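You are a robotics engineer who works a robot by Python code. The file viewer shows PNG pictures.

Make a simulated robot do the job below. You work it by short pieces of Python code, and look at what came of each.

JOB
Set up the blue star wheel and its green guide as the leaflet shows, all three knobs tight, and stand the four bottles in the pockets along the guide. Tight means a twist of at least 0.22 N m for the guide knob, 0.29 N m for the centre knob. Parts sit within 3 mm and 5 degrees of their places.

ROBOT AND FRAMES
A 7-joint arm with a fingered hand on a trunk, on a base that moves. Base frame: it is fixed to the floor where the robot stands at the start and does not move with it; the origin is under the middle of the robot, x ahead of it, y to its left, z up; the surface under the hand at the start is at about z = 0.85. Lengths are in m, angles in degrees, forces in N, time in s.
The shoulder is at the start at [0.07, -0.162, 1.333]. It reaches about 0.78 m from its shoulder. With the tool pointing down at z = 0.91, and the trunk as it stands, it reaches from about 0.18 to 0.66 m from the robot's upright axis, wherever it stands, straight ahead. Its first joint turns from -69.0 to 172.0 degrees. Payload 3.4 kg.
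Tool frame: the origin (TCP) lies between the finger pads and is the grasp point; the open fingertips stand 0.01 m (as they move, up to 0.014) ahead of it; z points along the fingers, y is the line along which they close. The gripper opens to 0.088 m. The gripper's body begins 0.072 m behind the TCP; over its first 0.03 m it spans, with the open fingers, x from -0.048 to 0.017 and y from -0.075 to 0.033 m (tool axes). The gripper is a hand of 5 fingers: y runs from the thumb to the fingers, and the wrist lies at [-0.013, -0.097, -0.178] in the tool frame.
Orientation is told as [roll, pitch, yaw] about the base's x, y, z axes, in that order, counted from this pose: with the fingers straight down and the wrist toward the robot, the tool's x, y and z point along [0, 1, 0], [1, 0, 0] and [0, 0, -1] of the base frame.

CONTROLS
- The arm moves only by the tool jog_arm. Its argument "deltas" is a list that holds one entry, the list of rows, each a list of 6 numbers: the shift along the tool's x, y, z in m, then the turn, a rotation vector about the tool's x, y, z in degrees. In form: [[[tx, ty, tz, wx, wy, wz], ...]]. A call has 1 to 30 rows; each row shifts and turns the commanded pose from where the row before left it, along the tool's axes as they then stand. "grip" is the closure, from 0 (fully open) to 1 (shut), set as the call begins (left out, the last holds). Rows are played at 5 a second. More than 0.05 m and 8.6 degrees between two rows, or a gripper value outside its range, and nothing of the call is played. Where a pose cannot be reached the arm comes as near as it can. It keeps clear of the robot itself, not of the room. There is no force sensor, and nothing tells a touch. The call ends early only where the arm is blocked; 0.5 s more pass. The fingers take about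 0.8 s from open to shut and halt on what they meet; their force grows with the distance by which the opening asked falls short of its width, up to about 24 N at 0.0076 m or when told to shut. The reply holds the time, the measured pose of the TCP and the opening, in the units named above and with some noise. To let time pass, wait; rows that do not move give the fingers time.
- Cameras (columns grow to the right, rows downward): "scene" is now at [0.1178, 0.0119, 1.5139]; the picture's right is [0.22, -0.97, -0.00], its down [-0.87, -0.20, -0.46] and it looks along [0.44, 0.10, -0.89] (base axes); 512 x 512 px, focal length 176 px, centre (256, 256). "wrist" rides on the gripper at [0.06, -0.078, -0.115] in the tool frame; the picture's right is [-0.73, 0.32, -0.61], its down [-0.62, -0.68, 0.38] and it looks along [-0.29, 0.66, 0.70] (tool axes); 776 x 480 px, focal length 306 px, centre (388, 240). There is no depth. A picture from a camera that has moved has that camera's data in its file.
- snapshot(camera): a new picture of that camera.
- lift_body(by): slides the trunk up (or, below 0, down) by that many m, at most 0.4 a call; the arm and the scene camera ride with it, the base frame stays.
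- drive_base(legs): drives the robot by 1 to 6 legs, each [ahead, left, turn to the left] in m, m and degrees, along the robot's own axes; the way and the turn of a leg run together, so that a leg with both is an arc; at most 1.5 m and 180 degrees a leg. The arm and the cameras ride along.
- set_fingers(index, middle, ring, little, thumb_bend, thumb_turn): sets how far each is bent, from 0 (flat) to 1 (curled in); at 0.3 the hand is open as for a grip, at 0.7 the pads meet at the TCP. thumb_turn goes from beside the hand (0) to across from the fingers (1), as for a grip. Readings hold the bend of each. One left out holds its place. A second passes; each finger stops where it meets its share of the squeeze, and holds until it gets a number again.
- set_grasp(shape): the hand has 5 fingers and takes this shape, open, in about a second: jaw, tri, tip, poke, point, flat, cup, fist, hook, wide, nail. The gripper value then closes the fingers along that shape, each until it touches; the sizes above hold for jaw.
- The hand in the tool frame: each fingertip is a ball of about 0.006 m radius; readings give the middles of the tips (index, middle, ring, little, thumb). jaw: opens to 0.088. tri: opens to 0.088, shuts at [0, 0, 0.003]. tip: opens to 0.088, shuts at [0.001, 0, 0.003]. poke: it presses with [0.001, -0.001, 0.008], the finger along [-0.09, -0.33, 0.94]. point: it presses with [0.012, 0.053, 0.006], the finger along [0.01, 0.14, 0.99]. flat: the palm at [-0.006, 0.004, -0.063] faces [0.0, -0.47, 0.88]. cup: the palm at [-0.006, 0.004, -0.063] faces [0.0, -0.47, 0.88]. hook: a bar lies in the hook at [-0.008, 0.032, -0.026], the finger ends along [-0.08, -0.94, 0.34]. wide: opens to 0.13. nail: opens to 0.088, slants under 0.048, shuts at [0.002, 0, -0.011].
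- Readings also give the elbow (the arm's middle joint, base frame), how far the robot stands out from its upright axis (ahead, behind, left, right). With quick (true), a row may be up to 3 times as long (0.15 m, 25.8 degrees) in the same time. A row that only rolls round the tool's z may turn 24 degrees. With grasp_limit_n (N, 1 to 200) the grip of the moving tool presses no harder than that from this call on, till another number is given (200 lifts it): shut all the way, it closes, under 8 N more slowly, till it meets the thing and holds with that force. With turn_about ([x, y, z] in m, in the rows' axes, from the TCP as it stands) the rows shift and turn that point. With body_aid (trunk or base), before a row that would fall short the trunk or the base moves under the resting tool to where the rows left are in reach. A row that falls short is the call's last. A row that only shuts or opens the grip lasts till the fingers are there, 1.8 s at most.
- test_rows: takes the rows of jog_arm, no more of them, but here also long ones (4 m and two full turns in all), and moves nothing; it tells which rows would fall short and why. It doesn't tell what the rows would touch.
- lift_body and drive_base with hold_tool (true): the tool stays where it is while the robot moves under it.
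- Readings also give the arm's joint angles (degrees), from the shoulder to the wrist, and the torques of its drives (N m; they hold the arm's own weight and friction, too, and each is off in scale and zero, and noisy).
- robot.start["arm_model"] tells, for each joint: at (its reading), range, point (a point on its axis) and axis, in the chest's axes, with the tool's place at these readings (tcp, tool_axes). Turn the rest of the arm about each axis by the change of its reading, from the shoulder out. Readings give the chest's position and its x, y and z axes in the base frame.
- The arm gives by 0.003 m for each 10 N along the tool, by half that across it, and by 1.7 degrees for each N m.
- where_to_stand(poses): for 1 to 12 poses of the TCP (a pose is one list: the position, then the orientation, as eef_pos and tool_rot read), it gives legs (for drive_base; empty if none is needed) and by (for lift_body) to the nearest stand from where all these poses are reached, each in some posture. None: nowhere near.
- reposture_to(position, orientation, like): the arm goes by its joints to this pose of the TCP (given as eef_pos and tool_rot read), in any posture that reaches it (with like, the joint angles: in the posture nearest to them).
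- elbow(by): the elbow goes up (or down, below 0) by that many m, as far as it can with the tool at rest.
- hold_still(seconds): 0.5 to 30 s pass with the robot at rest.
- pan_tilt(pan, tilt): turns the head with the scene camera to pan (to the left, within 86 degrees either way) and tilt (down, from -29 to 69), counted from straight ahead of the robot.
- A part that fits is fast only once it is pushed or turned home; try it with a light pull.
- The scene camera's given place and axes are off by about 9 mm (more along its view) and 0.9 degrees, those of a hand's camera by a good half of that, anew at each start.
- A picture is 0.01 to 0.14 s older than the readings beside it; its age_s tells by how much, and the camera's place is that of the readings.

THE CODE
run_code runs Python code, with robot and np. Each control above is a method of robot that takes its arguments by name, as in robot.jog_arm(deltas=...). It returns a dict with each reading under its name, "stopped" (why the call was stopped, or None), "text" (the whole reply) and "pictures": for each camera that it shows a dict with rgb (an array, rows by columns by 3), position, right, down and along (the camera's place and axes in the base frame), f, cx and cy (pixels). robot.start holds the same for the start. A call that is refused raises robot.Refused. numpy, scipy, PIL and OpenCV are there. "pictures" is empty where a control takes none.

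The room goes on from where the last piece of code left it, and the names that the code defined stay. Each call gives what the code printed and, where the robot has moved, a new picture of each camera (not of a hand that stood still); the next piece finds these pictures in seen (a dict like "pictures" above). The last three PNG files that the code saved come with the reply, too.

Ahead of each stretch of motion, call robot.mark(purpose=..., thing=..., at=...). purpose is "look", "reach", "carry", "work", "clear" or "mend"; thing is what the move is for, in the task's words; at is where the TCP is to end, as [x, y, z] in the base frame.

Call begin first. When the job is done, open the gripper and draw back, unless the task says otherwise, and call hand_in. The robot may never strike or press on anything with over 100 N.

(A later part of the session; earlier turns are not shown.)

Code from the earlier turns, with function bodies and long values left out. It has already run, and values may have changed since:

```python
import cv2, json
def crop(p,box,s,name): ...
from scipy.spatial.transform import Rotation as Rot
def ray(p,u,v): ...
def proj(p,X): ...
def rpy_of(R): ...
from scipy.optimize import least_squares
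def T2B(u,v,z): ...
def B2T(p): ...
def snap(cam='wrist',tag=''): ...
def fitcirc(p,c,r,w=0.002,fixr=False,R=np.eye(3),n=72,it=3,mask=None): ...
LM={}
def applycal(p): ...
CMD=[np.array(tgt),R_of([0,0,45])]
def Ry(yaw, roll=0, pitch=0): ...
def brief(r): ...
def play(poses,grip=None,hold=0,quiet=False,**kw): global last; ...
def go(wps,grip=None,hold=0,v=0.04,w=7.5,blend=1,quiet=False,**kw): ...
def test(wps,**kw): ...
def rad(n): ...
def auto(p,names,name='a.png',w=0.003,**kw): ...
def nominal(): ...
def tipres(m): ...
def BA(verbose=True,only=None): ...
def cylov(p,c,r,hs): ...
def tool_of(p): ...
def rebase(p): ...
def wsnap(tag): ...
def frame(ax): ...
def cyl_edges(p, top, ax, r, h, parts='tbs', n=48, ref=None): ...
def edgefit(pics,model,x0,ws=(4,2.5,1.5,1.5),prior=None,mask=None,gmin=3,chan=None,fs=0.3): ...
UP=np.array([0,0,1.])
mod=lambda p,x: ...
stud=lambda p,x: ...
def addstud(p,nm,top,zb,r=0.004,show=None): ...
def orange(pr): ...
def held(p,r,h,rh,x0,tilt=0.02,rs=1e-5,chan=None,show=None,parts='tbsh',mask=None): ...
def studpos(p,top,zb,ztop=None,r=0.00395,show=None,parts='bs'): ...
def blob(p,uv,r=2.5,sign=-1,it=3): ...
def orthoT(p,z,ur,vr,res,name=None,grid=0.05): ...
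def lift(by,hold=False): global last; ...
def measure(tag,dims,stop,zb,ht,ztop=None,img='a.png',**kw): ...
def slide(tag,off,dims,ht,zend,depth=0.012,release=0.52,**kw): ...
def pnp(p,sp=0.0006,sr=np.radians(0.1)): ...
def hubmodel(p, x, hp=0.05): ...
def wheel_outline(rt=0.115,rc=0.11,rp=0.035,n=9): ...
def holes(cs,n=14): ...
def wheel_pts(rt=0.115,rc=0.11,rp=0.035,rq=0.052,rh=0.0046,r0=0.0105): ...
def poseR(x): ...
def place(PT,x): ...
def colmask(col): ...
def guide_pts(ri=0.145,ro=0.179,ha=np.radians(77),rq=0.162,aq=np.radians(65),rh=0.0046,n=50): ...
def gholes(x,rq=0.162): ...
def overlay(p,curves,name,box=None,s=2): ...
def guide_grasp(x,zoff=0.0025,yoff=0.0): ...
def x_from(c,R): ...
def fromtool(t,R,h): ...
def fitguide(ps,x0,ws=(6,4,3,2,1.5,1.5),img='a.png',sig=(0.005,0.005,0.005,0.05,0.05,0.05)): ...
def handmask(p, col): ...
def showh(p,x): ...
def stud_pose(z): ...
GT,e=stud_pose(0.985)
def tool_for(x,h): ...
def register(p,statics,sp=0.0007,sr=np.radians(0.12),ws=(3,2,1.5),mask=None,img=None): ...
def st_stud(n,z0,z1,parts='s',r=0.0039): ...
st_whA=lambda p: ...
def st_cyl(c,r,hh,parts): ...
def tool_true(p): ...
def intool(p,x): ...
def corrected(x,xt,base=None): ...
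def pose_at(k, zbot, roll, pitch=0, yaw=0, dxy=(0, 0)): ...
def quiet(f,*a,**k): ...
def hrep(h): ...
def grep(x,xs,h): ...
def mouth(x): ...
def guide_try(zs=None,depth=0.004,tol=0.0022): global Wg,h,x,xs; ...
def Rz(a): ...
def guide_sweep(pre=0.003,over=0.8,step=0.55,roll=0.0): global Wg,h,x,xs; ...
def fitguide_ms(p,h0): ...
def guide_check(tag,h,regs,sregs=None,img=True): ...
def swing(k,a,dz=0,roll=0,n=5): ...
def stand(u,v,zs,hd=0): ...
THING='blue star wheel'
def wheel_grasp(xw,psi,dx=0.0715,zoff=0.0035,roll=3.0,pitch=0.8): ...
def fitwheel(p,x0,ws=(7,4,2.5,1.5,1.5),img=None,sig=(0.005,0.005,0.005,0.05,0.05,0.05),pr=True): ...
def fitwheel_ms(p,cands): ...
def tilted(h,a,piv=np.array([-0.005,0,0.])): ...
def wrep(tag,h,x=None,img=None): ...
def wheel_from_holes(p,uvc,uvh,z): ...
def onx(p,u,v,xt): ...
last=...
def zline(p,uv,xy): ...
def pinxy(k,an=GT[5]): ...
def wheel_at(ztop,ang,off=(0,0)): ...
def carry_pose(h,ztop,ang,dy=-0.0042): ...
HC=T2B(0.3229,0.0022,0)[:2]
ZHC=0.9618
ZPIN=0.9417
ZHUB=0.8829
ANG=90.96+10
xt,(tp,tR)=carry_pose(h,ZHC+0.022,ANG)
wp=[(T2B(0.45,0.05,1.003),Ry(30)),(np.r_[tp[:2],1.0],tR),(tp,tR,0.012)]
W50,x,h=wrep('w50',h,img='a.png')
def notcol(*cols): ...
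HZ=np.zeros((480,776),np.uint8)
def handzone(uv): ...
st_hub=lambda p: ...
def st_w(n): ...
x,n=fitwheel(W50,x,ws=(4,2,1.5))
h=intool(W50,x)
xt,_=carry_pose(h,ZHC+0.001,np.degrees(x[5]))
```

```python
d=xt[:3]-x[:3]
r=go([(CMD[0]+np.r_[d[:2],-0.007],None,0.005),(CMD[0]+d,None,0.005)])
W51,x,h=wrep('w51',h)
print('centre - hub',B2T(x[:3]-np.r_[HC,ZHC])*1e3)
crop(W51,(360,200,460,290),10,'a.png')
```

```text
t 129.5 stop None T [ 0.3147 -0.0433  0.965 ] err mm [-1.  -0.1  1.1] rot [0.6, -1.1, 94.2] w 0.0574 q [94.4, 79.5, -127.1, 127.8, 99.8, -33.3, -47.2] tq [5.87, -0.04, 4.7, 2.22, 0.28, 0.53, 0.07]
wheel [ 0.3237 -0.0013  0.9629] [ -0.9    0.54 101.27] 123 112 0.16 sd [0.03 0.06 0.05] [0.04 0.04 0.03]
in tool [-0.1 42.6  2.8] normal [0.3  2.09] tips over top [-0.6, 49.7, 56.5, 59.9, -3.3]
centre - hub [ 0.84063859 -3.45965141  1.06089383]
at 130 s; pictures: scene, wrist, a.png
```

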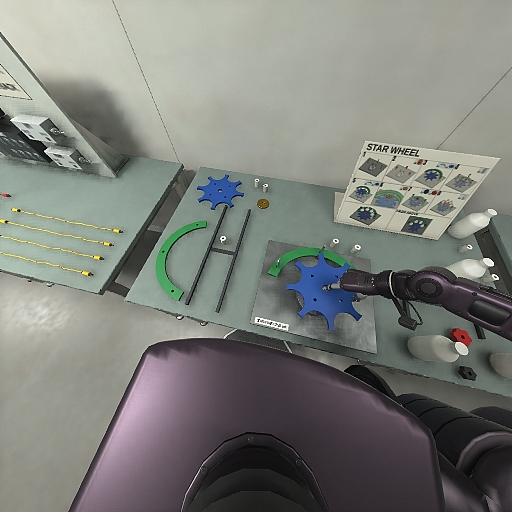

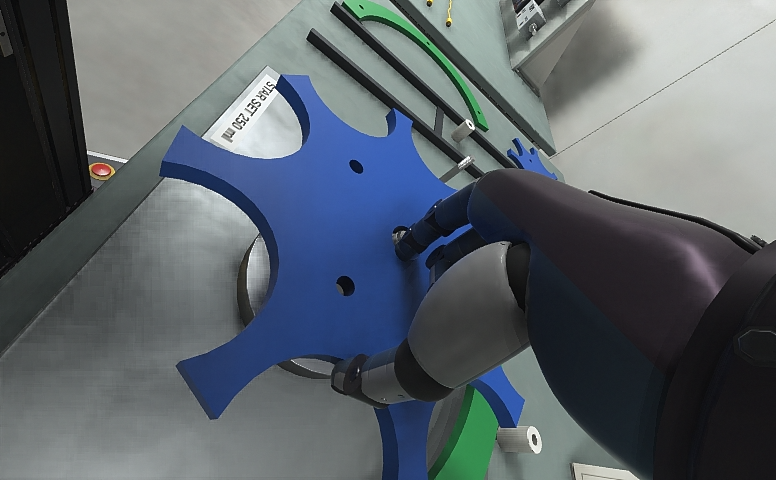

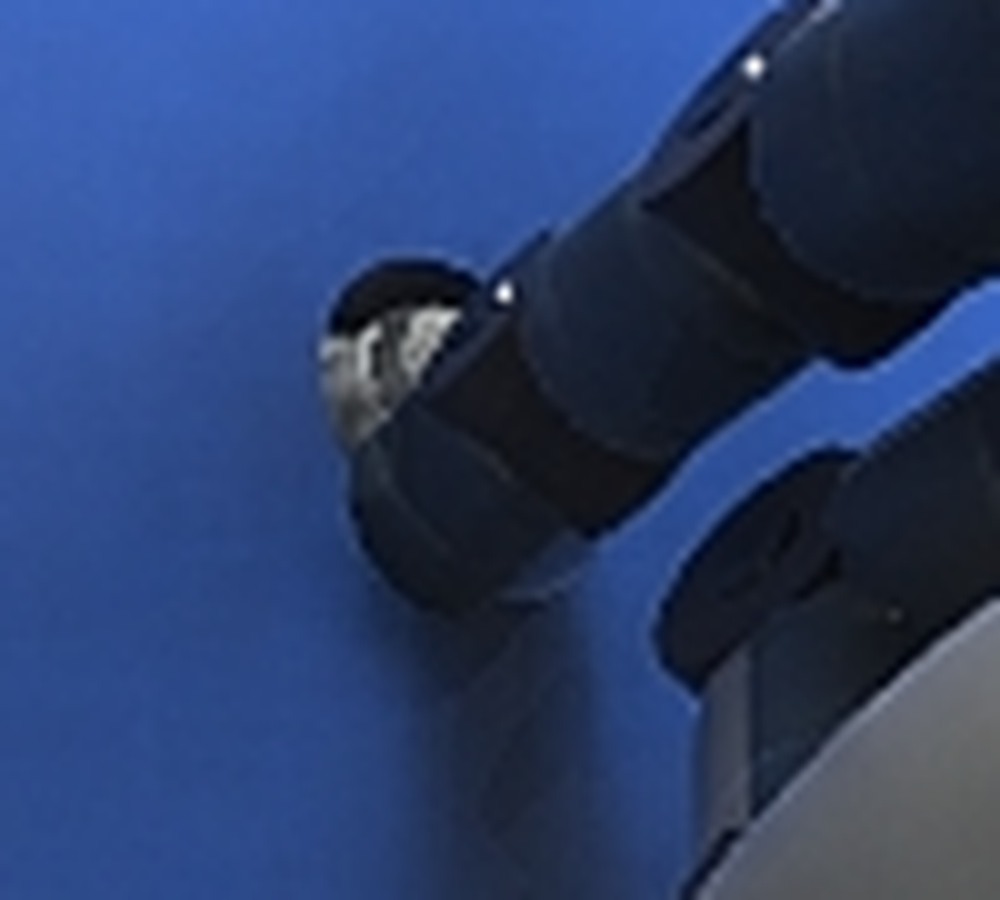

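```python
r=go([(CMD[0]+T2B(-0.0008,-0.0012,-0.001),None,0.002),(CMD[0]+T2B(-0.0008,-0.0012,-0.006),None,0.002)])
W52,x,h=wrep('w52',h)
print('centre - hub',B2T(x[:3]-np.r_[HC,ZHC])*1e3,last['fingertips'][0])
crop(W52,(360,200,460,290),8,'a.png')
```

```text
t 131.0 stop None T [ 0.3138 -0.0432  0.9581] err mm [-1.   1.3  0.2] rot [0.6, -1.1, 94.2] w 0.0588 q [87.1, 79.7, -120.8, 127.0, 98.6, -33.3, -47.5] tq [5.86, 0.57, 4.42, 2.01, 0.29, 0.59, 0.0]
wheel [ 0.3227 -0.0022  0.9561] [ -1.11  -0.29 101.28] 124 108 0.18 sd [0.04 0.05 0.06] [0.04 0.05 0.04]
in tool [-0.4 42.4  3. ] normal [1.13 2.13] tips over top [-0.8, 49.7, 56.4, 59.6, -3.0]
centre - hub [-0.15494488 -4.38832844 -5.70455606] [0.0005, 0.0333, 0.0035]
at 131 s; pictures: scene, wrist, a.png
```

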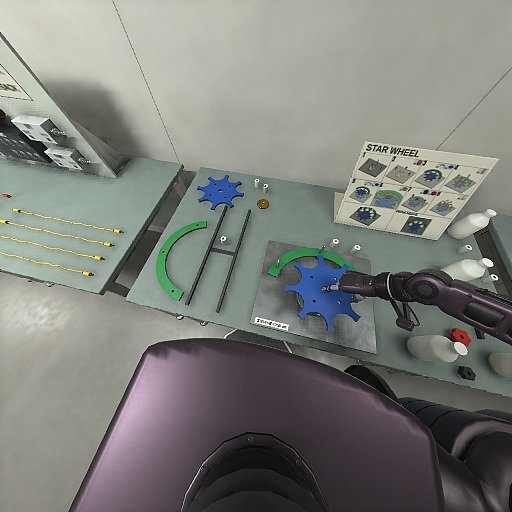

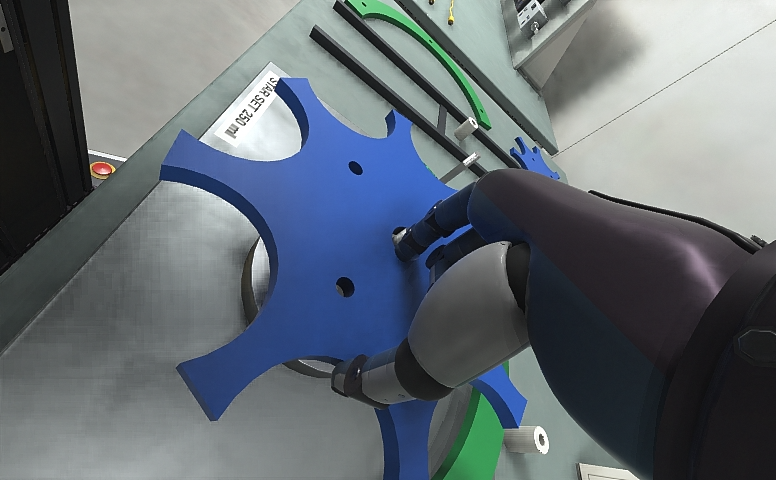

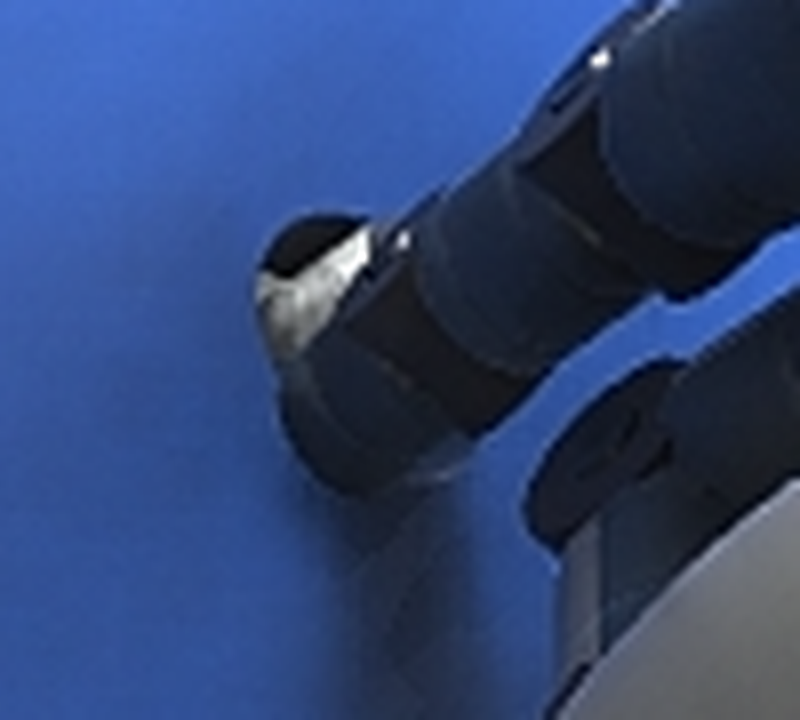

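```python
r=go([(CMD[0]+T2B(0,-0.0003,-0.0045),None,0.002)])
W53,x,h=wrep('w53',h)
print('centre - hub',B2T(x[:3]-np.r_[HC,ZHC])*1e3,last['fingertips'][0])
```

```text
t 132.0 stop None T [ 0.3126 -0.0438  0.9547] err mm [-2.2  1.   1.3] rot [0.7, -1.0, 94.0] w 0.0588 q [86.6, 79.4, -121.1, 126.7, 98.5, -32.6, -48.0] tq [4.84, 0.2, 4.5, 1.74, 0.33, 0.61, 0.0]
wheel [ 0.3206 -0.0024  0.952 ] [ -1.03  -0.1  101.74] 125 106 0.19 sd [0.04 0.06 0.06] [0.04 0.05 0.03]
in tool [ 0.5 42.3  3. ] normal [0.98 2.07] tips over top [-1.1, 49.8, 56.5, 59.8, -2.9]
centre - hub [-2.31641248 -4.62331633 -9.82224208] [0.0012, 0.0346, 0.0038]
at 132 s; pictures: scene, wrist
```

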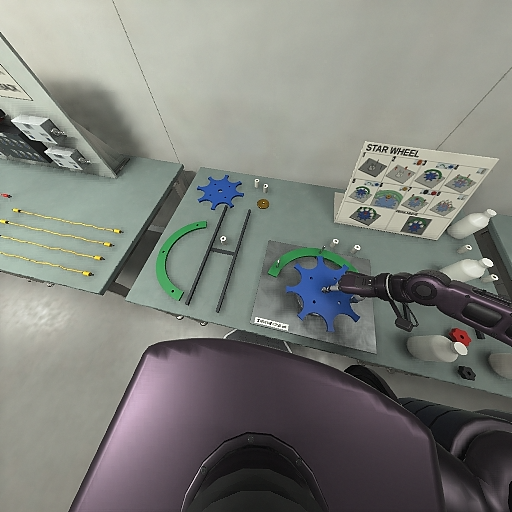

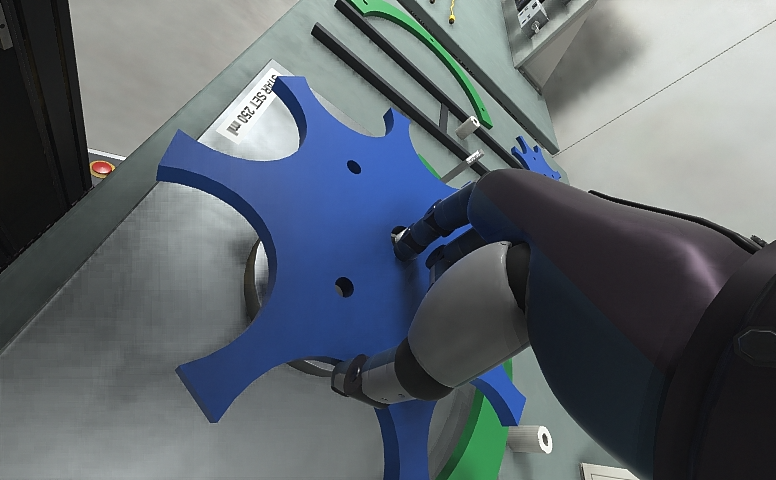

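```python
robot.mark(purpose='clear',thing=THING,at=list(CMD[0]+[0,0,0.03]))
r=play([],grip=0.28,hold=1);print(r['fingertips'])
r=go([(CMD[0]+[0,0,0.01]-CMD[1][:,1]*0.0015,None,0.004),(CMD[0]+[0,0,0.03]-CMD[1][:,1]*0.002,None,0.01)])
xr=x.copy();xr[3:5]=0;xr[2]=ZPIN+0.01
W54,x,h=wrep('w54',h,xr)
print('centre - hub',B2T(x[:3]-np.r_[HC,ZHC])*1e3)
```

```text
t 132.7 stop None T [ 0.3124 -0.0436  0.9544] err mm [-2.5  1.1  1. ] rot [0.6, -1.3, 94.1] w 0.063 q [86.4, 79.4, -121.0, 126.7, 98.7, -32.4, -48.2] tq [5.09, 0.49, 4.17, 2.6, 0.38, 0.53, 0.05]
[[0.0007, 0.0349, 0.0037], [-0.0077, -0.0021, -0.0486], [-0.0207, -0.0037, -0.0556], [-0.0311, -0.0055, -0.0591], [0.0001, -0.0393, 0.0018]]
t 134.4 stop None T [ 0.3124 -0.0461  0.9853] err mm [-2.1  0.6  1.9] rot [0.7, -1.2, 94.1] w 0.0633 q [89.7, 82.5, -117.8, 129.4, 100.6, -38.2, -46.7] tq [4.79, 0.21, 4.16, 1.6, 0.29, 0.35, 0.0]
wheel [ 0.3209 -0.0042  0.953 ] [  0.05  -0.02 101.58] 124 110 0.18 sd [0.04 0.06 0.07] [0.05 0.06 0.04]
in tool [ 0.3 42.6 32.3] normal [0.73 1.16] tips over top [28.1, 71.0, 78.3, 83.5, 28.5]
centre - hub [-2.04282714 -6.40805599 -8.84009763]
at 134 s; pictures: scene, wrist
```

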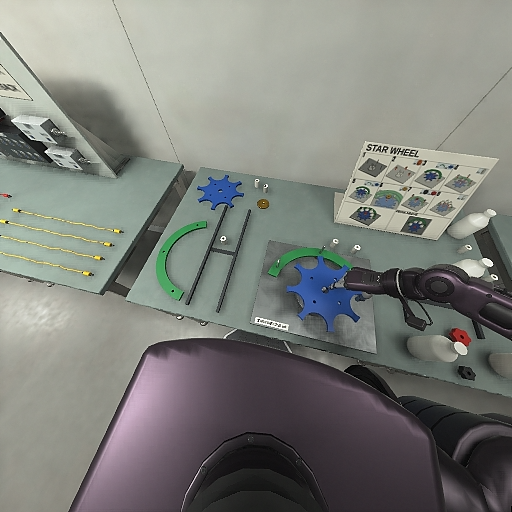

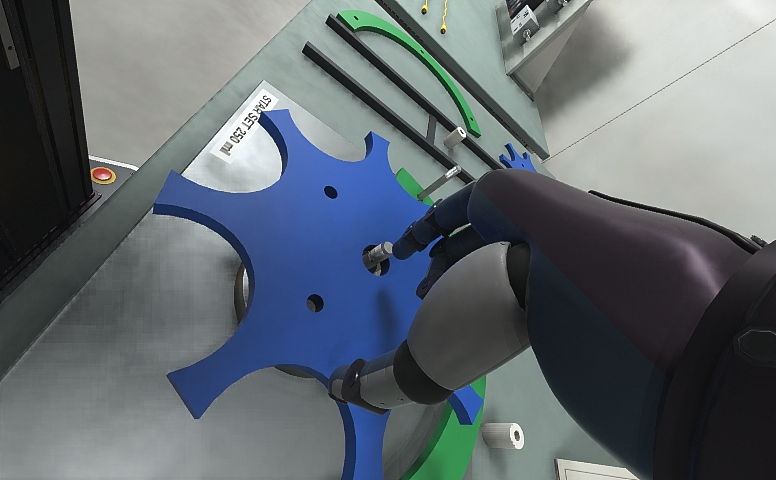

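```python
st_sL=lambda p:cyl_edges(p,np.r_[LM['sLb'][:2],0.94],UP,0.0039,0.04,'s',n=60)
def st_thread(p): return cyl_edges(p,np.r_[HC,ZHC],UP,0.0042,0.01,'t',n=40)
register(W54,[st_hub,st_w('w5'),st_w('w1'),st_thread],mask=lambda p,uv:notcol('b')(p,uv)|(np.linalg.norm(uv-proj(p,np.r_[HC,ZHC]),axis=1)<10))
x,n=fitwheel(W54,x,ws=(4,2,1.5));print('centre - hub',B2T(x[:3]-np.r_[HC,ZHC])*1e3)
psi=np.degrees(x[5])-22.5
gp,gR=wheel_grasp(x,psi,dx=0.0725,zoff=0.0045,roll=3.0,pitch=0.0)
robot.mark(purpose='reach',thing=THING,at=list(gp))
r=robot.set_grasp(shape='wide');last=r
r=go([(np.r_[gp[:2],CMD[0][2]],gR,0.03),(gp,gR,0.012)],grip=0.16);print(r['fingertips'])
W55,x,h=wrep('w55',h,x,img='a.png')
```

```text
w54 reg [ 0.59  0.75 -1.3 ] [-0.08  0.    0.05] 98 0.18
wheel [ 0.3214 -0.0035  0.9516] [ -0.04  -0.01 101.63] 124 111 0.18 sd [0.04 0.06 0.07] [0.05 0.06 0.04]
centre - hub [ -1.49427534  -5.70357592 -10.18902195]
t 137.6 stop None T [ 0.3913 -0.0168  0.9474] err mm [-1.3  0.3  0.3] rot [2.9, 0.0, 94.2] w 0.1085 q [83.5, 63.6, -114.4, 110.7, 108.7, -35.1, -49.6] tq [8.15, 1.25, 4.53, 1.52, 0.14, 0.33, 0.07]
[[0.0049, 0.0608, -0.0039], [-0.0089, 0.0609, -0.0035], [-0.0224, 0.0616, -0.0062], [-0.036, 0.0581, -0.0242], [0.0005, -0.0609, -0.0032]]
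wheel [ 0.3209 -0.004   0.9517] [ -0.06  -0.06 101.54] 138 102 0.21 sd [0.04 0.03 0.05] [0.05 0.05 0.02]
in tool [71.5 -0.9 -0.6] normal [2.98 0.06] tips over top [-0.1, -1.3, 0.7, 18.0, -1.2]
at 138 s; pictures: scene, wrist, a.png
```

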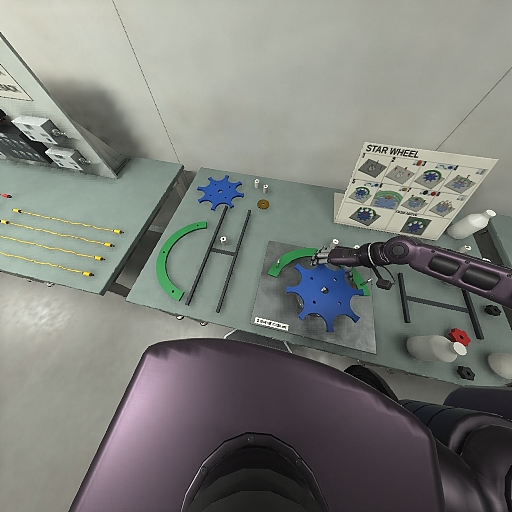

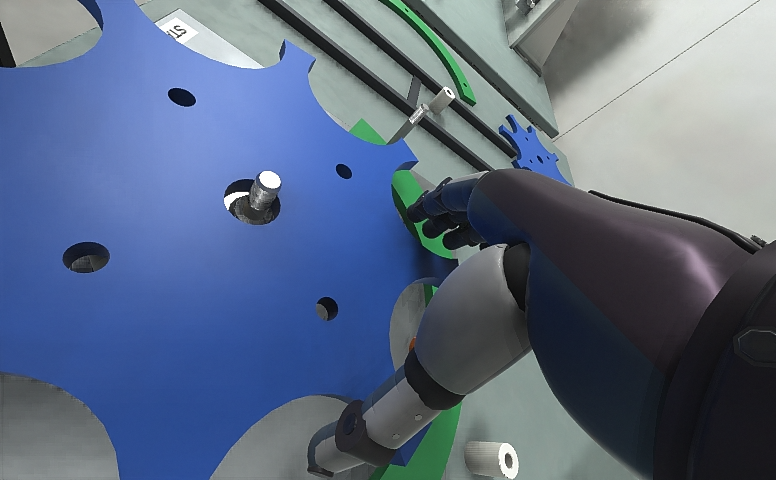

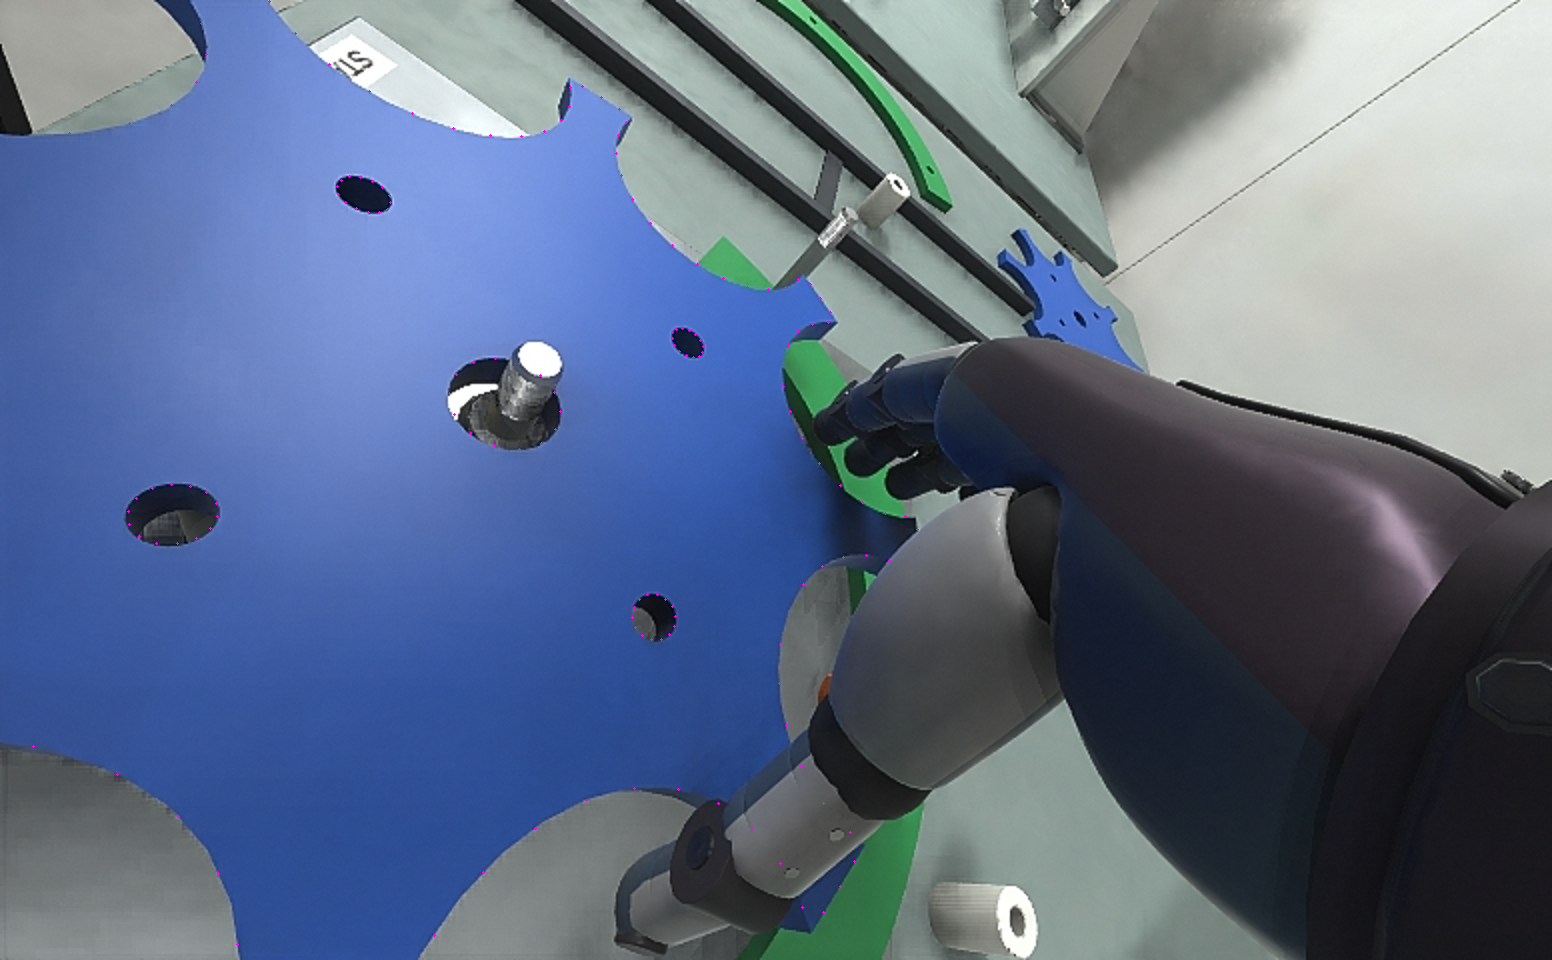

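```python
r=go([(CMD[0]+CMD[1]@[-0.0005,-0.0008,-0.0007],None,0.002)],grip=1.0,hold=2,grasp_limit_n=16);print(r['fingertips'],r['bend'])
def hubrel(p,x):
    c,rr,e,fr=fitcirc(p,np.r_[HC,ZHC],0.0042,0.0018)
    d=B2T(x[:3]-c)*1e3;print('thread seen at',B2T(c).round(4),round(rr*1e3,2),'wheel centre - thread mm',d.round(2),'angle',np.degrees(x[5]).round(2));return c
W56,x,h=wrep('w56',h,x);c=hubrel(W56,x)
```

```text
t 140.9 stop None T [ 0.3932 -0.0176  0.9526] err mm [0.3 0.5 4.8] rot [2.8, 0.2, 94.1] w 0.0651 q [84.0, 63.7, -114.2, 110.7, 108.6, -35.6, -49.3] tq [5.74, 0.7, 2.78, 1.06, -0.01, -0.29, -0.03]
[[0.004, 0.0366, 0.0042], [-0.0089, 0.028, 0.0029], [-0.0226, 0.0352, -0.0004], [-0.0359, 0.0462, -0.0148], [-0.0003, -0.052, 0.0]] [0.42, 0.5, 0.44, 0.33, 0.36, 1.0]
wheel [ 0.3205 -0.0073  0.9592] [  2.13  -2.3  100.89] 31 16 0.34 sd [0.09 0.04 0.13] [0.13 0.12 0.09]
in tool [73.7 -3.2 -4. ] normal [ 4.64 -2.71] tips over top [-15.7, -15.0, -13.2, -0.5, -7.7]
thread seen at [0.3225 0.0027 0.9618] 4.1 wheel centre - thread mm [ -1.97 -10.05  -2.59] angle 100.89
at 141 s; pictures: scene, wrist
```

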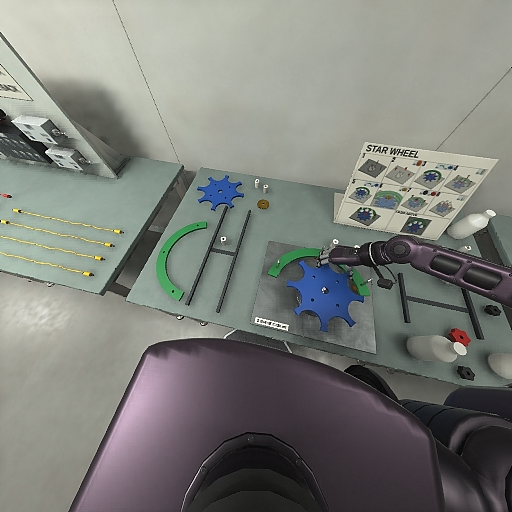

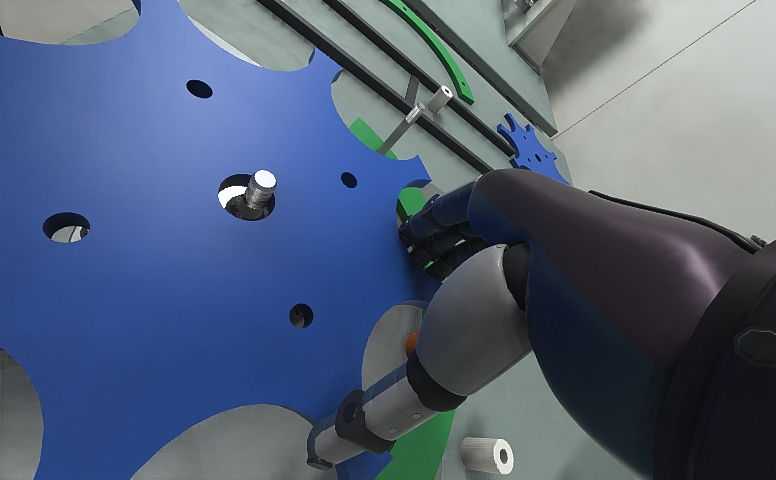

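```python
def wheel_pnp(p,pts,x0):
    L=np.array([[0,0,0] if k is None else [0.0518*np.cos(np.pi/4+k*np.pi/2),0.0518*np.sin(np.pi/4+k*np.pi/2),0] for k,_ in pts]);uv=np.array([u for _,u in pts])
    s=least_squares(lambda x:np.r_[(proj(p,L@poseR(x[3:]).T+x[:3])-uv).ravel(),(x-x0)*np.r_[30,30,30,1,1,1]],x0,x_scale=1e-3);print(s.fun[:-6].round(1));return s.x
xr=np.r_[T2B(0.3209,-0.004,0.9517),0,0,np.radians(101.54)]
print([proj(W55,xr[:3]+poseR(xr[3:])@[0.0518*np.cos(np.pi/4+k*np.pi/2),0.0518*np.sin(np.pi/4+k*np.pi/2),0]).round() for k in range(4)])
x=wheel_pnp(W56,[(None,(246.5,197.5)),(0,(199.5,89)),(1,(66,227.5)),(2,(301,315.5)),(3,(349,180))],xr)
x,n=fitwheel(W56,x,ws=(4,2,1.5),img='a.png');t,R=tool_true(W56)
print('tips in wheel frame',[(poseR(x[3:6]).T@(t+R@f-x[:3])*1e3).round(1).tolist() for f in np.array(last['fingertips'])])
for k in range(4): print(k,(poseR(x[3:6]).T@(np.r_[pinxy(k),ZPIN]-x[:3])*1e3).round(1))
```

```text
[array([182.,  97.]), array([ 87., 257.]), array([327., 308.]), array([344., 171.])]
[ 0.8 -0.5 -0.4  0.2  0.  -0.  -0.4  0.4 -0.1 -0.1]
wheel [ 0.3203 -0.0044  0.9552] [ 2.48  0.77 92.03] 128 91 0.26 sd [0.03 0.04 0.05] [0.05 0.05 0.02]
tips in wheel frame [[19.9, -76.6, -7.7], [8.7, -87.3, -6.4], [12.7, -102.3, -3.8], [20.9, -118.3, 9.8], [-67.1, -61.0, 0.2]]
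0 [ 41.8 -40.3 -14.9]
1 [ 43.2  33.  -15.8]
2 [-30.1  34.4 -12.7]
3 [-31.5 -38.9 -11.7]
at 141 s; pictures: a.png
```

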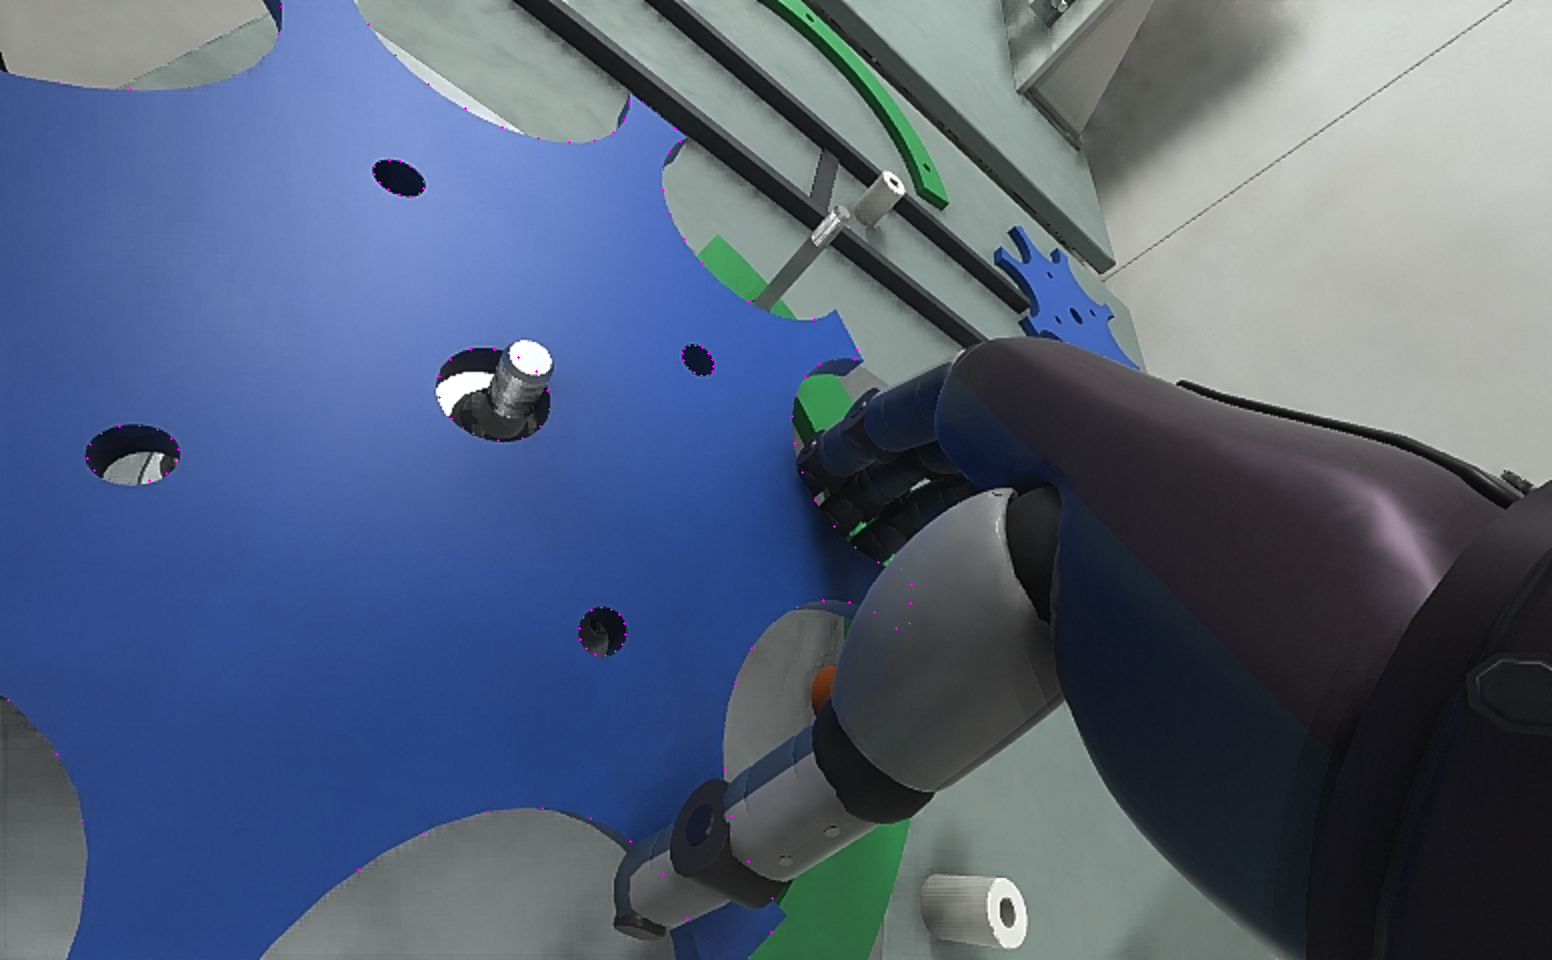

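```python
def wrep2(tag,x):
    p=wsnap(tag);t,R=tool_true(p)
    c=[x,fromtool(t,R,h)]
    for dz in(-0.004,0.004):c.append(x+[0,0,dz,0,0,0])
    for da in(-0.05,0.05):c.append(x+[0,0,0,0,0,da]);c.append(x+[0,0,0,da,0,0]);c.append(x+[0,0,0,0,da,0])
    x,n=fitwheel_ms(p,c);x,n=fitwheel(p,x,ws=(2,1.5));hh=intool(p,x)
    cth,rr,e,fr=fitcirc(p,np.r_[HC,ZHC],0.0042,0.0018);sh=np.r_[cth[:2]-HC,0]*(abs(rr-0.0042)<0.0005)
    print('thread off',(B2T(sh)*1e3).round(1)[:2],'centre-hub',(B2T(x[:3]-sh-np.r_[HC,ZPIN+0.01])*1e3).round(1),'in tool',(hh[0]*1e3).round(1),'normal',np.degrees(hh[1][:2,2]).round(1))
    print('pins in holes',[(poseR(x[3:6]).T@(np.r_[pinxy(k),ZPIN]+sh-x[:3])*1e3-[51.8*np.cos(np.pi/4+k*np.pi/2+GT[5]*0-round((x[5]-GT[5])/(np.pi/2))*np.pi/2),51.8*np.sin(np.pi/4+k*np.pi/2-round((x[5]-GT[5])/(np.pi/2))*np.pi/2),-10]).round(1).tolist() for k in range(4)])
    x=x.copy();x[:3]-=sh
    return p,x,hh
h=intool(W56,x)
robot.mark(purpose='carry',thing=THING,at=list(CMD[0]+[0,0,-0.055]))
Rr=Rot.from_rotvec(T2B(np.radians(-1.5),0,0)).as_matrix()
r=go([(CMD[0]+[0,0,0.004],Rr@CMD[1],0.0015)],w=0.6);print(r['fingertips'])
W57,x,h=wrep2('w57',x)
```

```text
t 142.4 stop None T [ 0.3975 -0.0177  0.9516] err mm [ 4.5  0.4 -0.2] rot [2.7, 1.4, 93.8] w 0.0109 q [85.0, 63.3, -114.7, 111.2, 106.5, -36.1, -46.5] tq [5.26, 0.73, 1.58, 5.85, 1.13, -1.82, 0.14]
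[[0.0037, 0.0101, 0.004], [-0.0086, -0.0068, 0.0011], [-0.0229, 0.023, -0.0003], [-0.0366, 0.0467, -0.0156], [0.0004, -0.0147, 0.0014]]
wheel [ 0.3275 -0.0031  0.9542] [ 3.68 -0.06 90.08] 22 18 0.15 sd [0.22 0.24 0.43] [0.3  0.22 0.21]
thread off [-0. -1.] centre-hub [ 4.6 -4.3  2.5] in tool [72.8  0.9  0.2] normal [ 2. -5.]
pins in holes [[4.1, 5.1, -5.2], [2.9, 5.3, -5.1], [2.9, 4.1, -0.4], [4.1, 4.0, -0.5]]
at 142 s; pictures: scene, wrist
```

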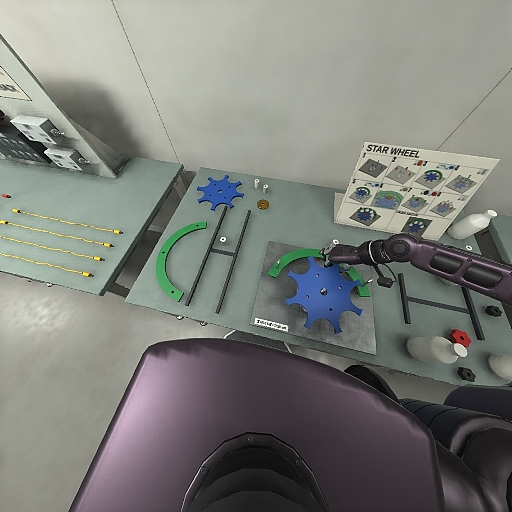

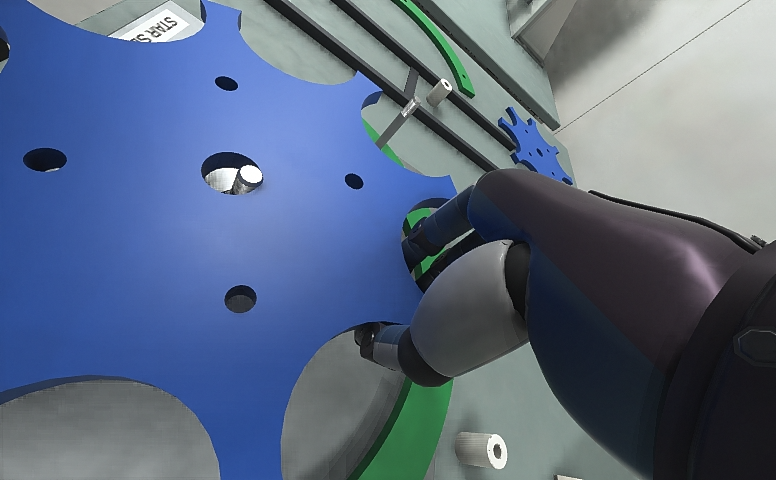

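```python
x=wheel_pnp(W57,[(None,(231.5,173.5)),(0,(226.5,83)),(1,(45,160)),(2,(240.5,299)),(3,(354,181))],np.r_[T2B(0.32,0,0.96),0,0,np.radians(75)])
x,n=fitwheel(W57,x,ws=(4,2,1.5),img='a.png');t,R=tool_true(W57)
print('tips in wheel frame',[(poseR(x[3:6]).T@(t+R@f-x[:3])*1e3).round(1).tolist() for f in np.array(last['fingertips'])])
for k in range(4): print(k,(poseR(x[3:6]).T@(np.r_[pinxy(k),ZPIN]-x[:3])*1e3).round(1))
print('thread',(poseR(x[3:6]).T@(np.r_[HC,ZHC]-x[:3])*1e3).round(1))
```

```text
[ 0.5 -0.6 -0.4  0.1  0.1  0.1 -0.2  0.2 -0.1  0.2]
wheel [0.3164 0.001  0.9568] [-0.1  -9.32 73.23] 136 105 0.19 sd [0.03 0.04 0.05] [0.04 0.04 0.02]
tips in wheel frame [[14.1, -76.8, -22.7], [-1.3, -91.1, -21.5], [29.6, -102.3, -24.6], [55.5, -116.3, -13.7], [-10.0, -83.1, -19.5]]
0 [ 48.3 -26.8 -21.7]
1 [26.2 42.2 -9.8]
2 [-43.7  19.9 -10.1]
3 [-21.6 -49.1 -22. ]
thread [ 3.2 -6.6  3.9]
at 142 s; pictures: a.png
```

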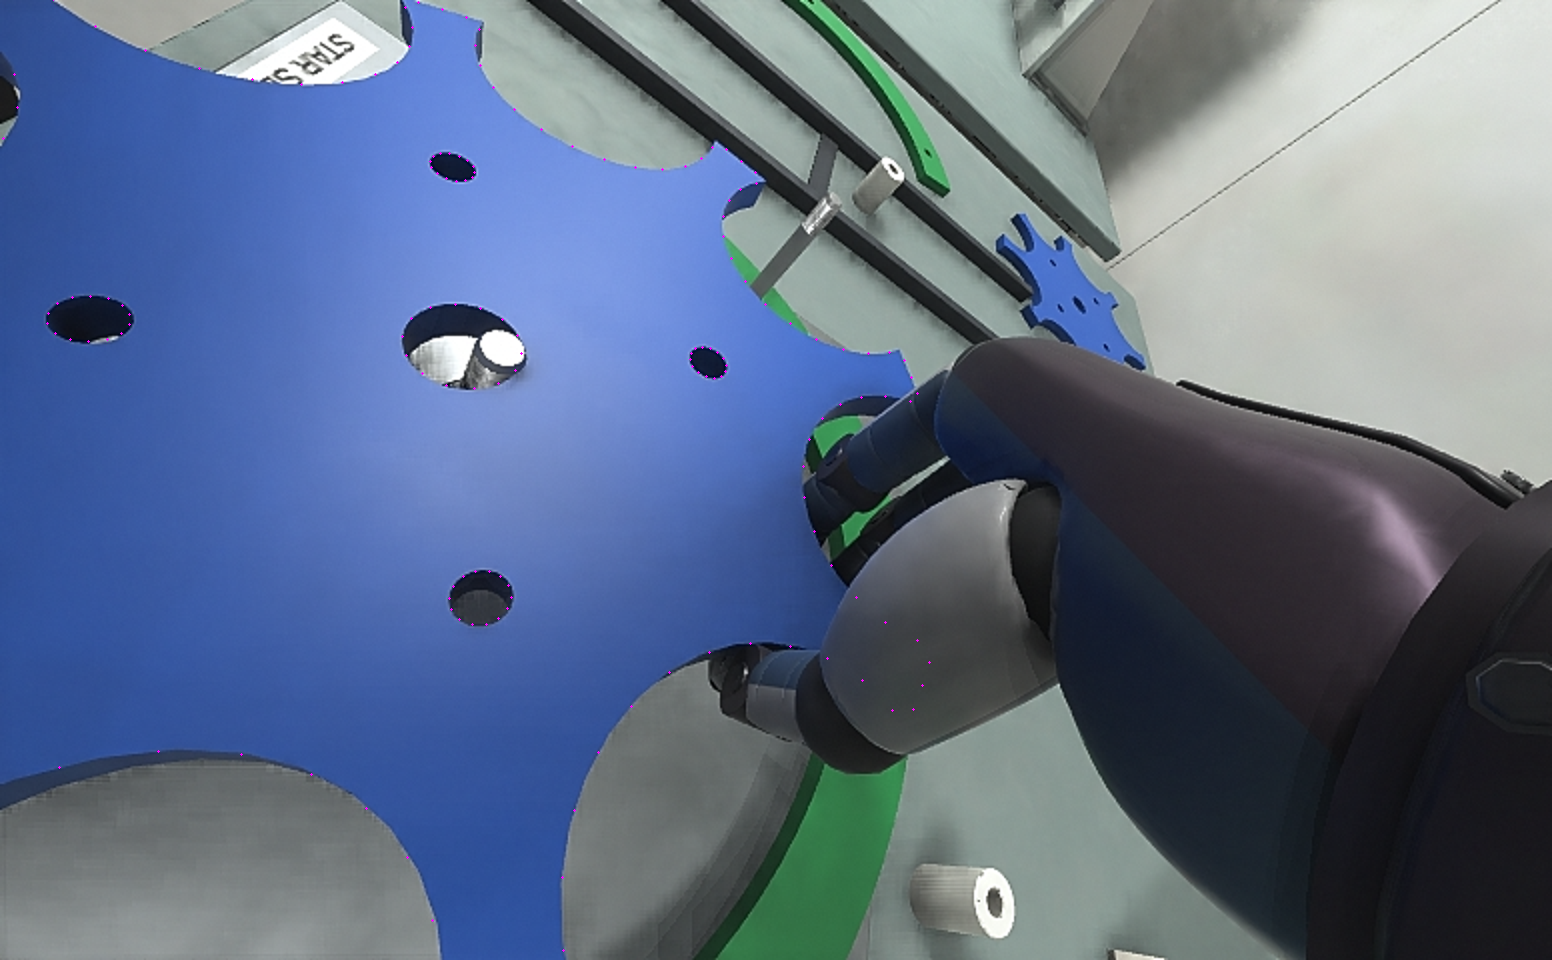

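```python
robot.mark(purpose='mend',thing=THING,at=list(CMD[0]+[0,0,0.02]))
r=go([(CMD[0]+T2B(0.008,0,-0.004),None,0.004),(CMD[0]+T2B(0.013,0,-0.014),None,0.004)]);print(r['fingertips'])
r=play([],grip=0.62,hold=2);print(r['fingertips'])
xr=np.r_[T2B(0.319,0.002,0.9517),0,0,np.radians(74)]
W58=wsnap('w58')
```

```text
t 144.3 stop None T [ 0.4058 -0.0166  0.9384] err mm [-0.1  1.5  0.6] rot [2.8, 1.4, 94.4] w 0.0025 q [82.3, 60.9, -113.5, 106.9, 108.8, -36.0, -50.2] tq [7.9, 0.67, 4.12, 1.87, 0.5, -0.29, 0.08]
[[0.0051, -0.0003, 0.0012], [-0.0092, -0.0048, 0.0007], [-0.0232, 0.0125, -0.0014], [-0.0365, 0.0331, -0.0098], [0.0002, -0.0101, 0.0002]]
t 146.1 stop None T [ 0.4054 -0.0167  0.9389] err mm [-0.6  1.4  1.1] rot [2.7, 1.4, 94.4] w 0.0494 q [82.4, 61.0, -113.5, 107.0, 108.8, -36.0, -50.3] tq [8.12, 0.8, 4.65, 1.12, 0.21, 0.31, 0.03]
[[0.005, 0.0309, 0.0028], [-0.0092, 0.0306, 0.0035], [-0.0229, 0.0308, -0.0005], [-0.0365, 0.0331, -0.0098], [-0.0003, -0.0305, 0.0021]]
at 146 s; pictures: scene, wrist
```

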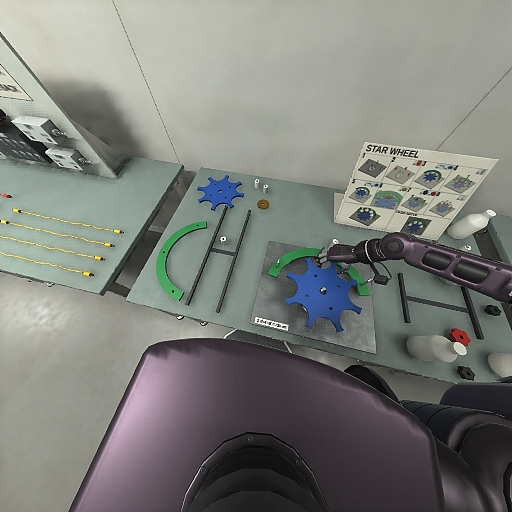

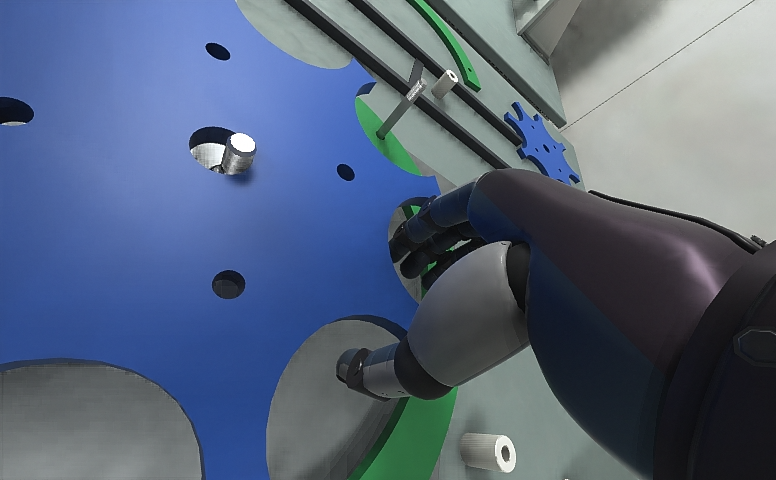

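```python
x=wheel_pnp(W58,[(None,(222,150.5)),(0,(217.5,51.5)),(2,(228.5,284.5)),(3,(346,172))],xr)
x,n=fitwheel(W58,x,ws=(4,2,1.5));h=intool(W58,x)
def tipsrep(p,x):
    t,R=tool_true(p);print('tips in wheel frame',[(poseR(x[3:6]).T@(t+R@f-x[:3])*1e3).round(1).tolist() for f in np.array(last['fingertips'])])
tipsrep(W58,x);c=hubrel(W58,x)
# the trunk's column, seen in the earlier wrist pictures
for p,uv in((W50,(93,194)),(W53,(92,198)),(W50,(70,0)),(W50,(0,272))):
    d=B2T(ray(p,*uv));o=B2T(p['position']);print(p['tag'],uv,[(o+d*(z-o[2])/d[2]).round(3).tolist() for z in(0.26,0.5,0.85)])
```

```text
[ 0.2 -0.2  0.   0.1 -0.   0.2 -0.2 -0.1]
wheel [0.3174 0.0029 0.9523] [-0.06 -0.1  74.09] 109 86 0.22 sd [0.03 0.06 0.07] [0.05 0.05 0.03]
tips in wheel frame [[35.3, -82.3, -16.8], [36.3, -96.4, -18.2], [37.8, -110.2, -14.9], [41.6, -124.0, -6.3], [-25.3, -93.3, -14.9]]
thread seen at [0.3231 0.0029 0.9618] 4.07 wheel centre - thread mm [-5.73  0.06 -9.53] angle 74.09
w50 (93, 194) [[-0.059, 0.279, 0.26], [0.028, 0.168, 0.5], [0.154, 0.006, 0.85]]
w53 (92, 198) [[-0.042, 0.257, 0.26], [0.043, 0.148, 0.5], [0.167, -0.011, 0.85]]
w50 (70, 0) [[-0.434, 0.764, 0.26], [-0.24, 0.514, 0.5], [0.044, 0.149, 0.85]]
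w50 (0, 272) [[-0.065, 0.064, 0.26], [0.024, 0.014, 0.5], [0.153, -0.058, 0.85]]
at 146 s; pictures: none, as the robot has not moved
```

```python
err=tool_true(W58)[0]-CMD[0];print(B2T(err)*1e3)
Rg=Ry(np.degrees(x[5]));gp=x[:3]-Rg[:,0]*0.100-[0,0,0.0035]
robot.mark(purpose='reach',thing=THING,at=list(gp))
r=go([(gp-err,Rg)],v=0.008,w=3,grip=0.75);print(r['fingertips'])
Wg,x,h=wrep2('wg',x);tipsrep(Wg,x)
```

```text
[-0.40497787  1.09187813  1.12343276]
t 147.4 stop None T [ 0.4126 -0.0257  0.9482] err mm [-1.3 -0.1  0.6] rot [0.1, -0.2, 89.1] w 0.0328 q [86.2, 63.7, -116.8, 109.6, 106.2, -31.3, -45.2] tq [8.1, 0.88, 4.51, 1.35, 0.11, 0.46, 0.03]
[[0.0046, 0.022, 0.0034], [-0.0089, 0.0228, 0.0028], [-0.0237, 0.0212, 0.0005], [-0.0365, 0.0254, -0.0101], [0.0007, -0.0226, 0.0022]]
wheel [0.3171 0.0023 0.9517] [-0.09 -0.1  73.82] 115 89 0.21 sd [0.04 0.05 0.08] [0.07 0.05 0.03]
thread off [-0.  -0.5] centre-hub [-5.8  0.6 -0. ] in tool [100.2   0.2  -3.4] normal [0.2 0.2]
pins in holes [[10.3, 6.7, -0.0], [-11.3, 3.6, 0.1], [-8.2, -18.1, -0.0], [13.4, -15.0, -0.1]]
tips in wheel frame [[21.7, -95.6, -7.1], [22.6, -109.1, -6.6], [21.0, -123.9, -4.3], [25.2, -136.8, 6.2], [-22.9, -99.7, -6.1]]
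at 147 s; pictures: scene, wrist
```

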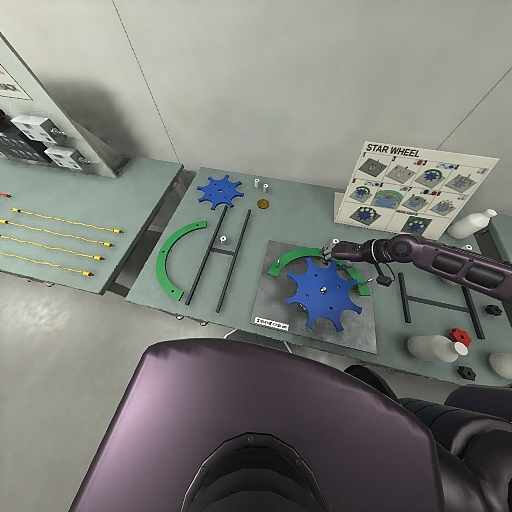

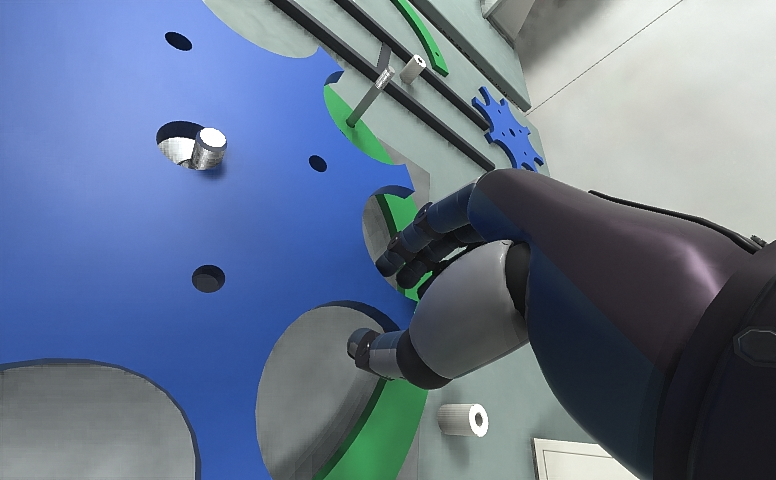

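```python
import inspect
p=wsnap('wh_pre')
from PIL import Image
Image.fromarray(p['rgb']).save('a.png')
ps=snap('scene'); Image.fromarray(ps['rgb']).resize((1024,1024),Image.LANCZOS).save('b.png')
```

```text
at 147 s; pictures: a.png, b.png
```

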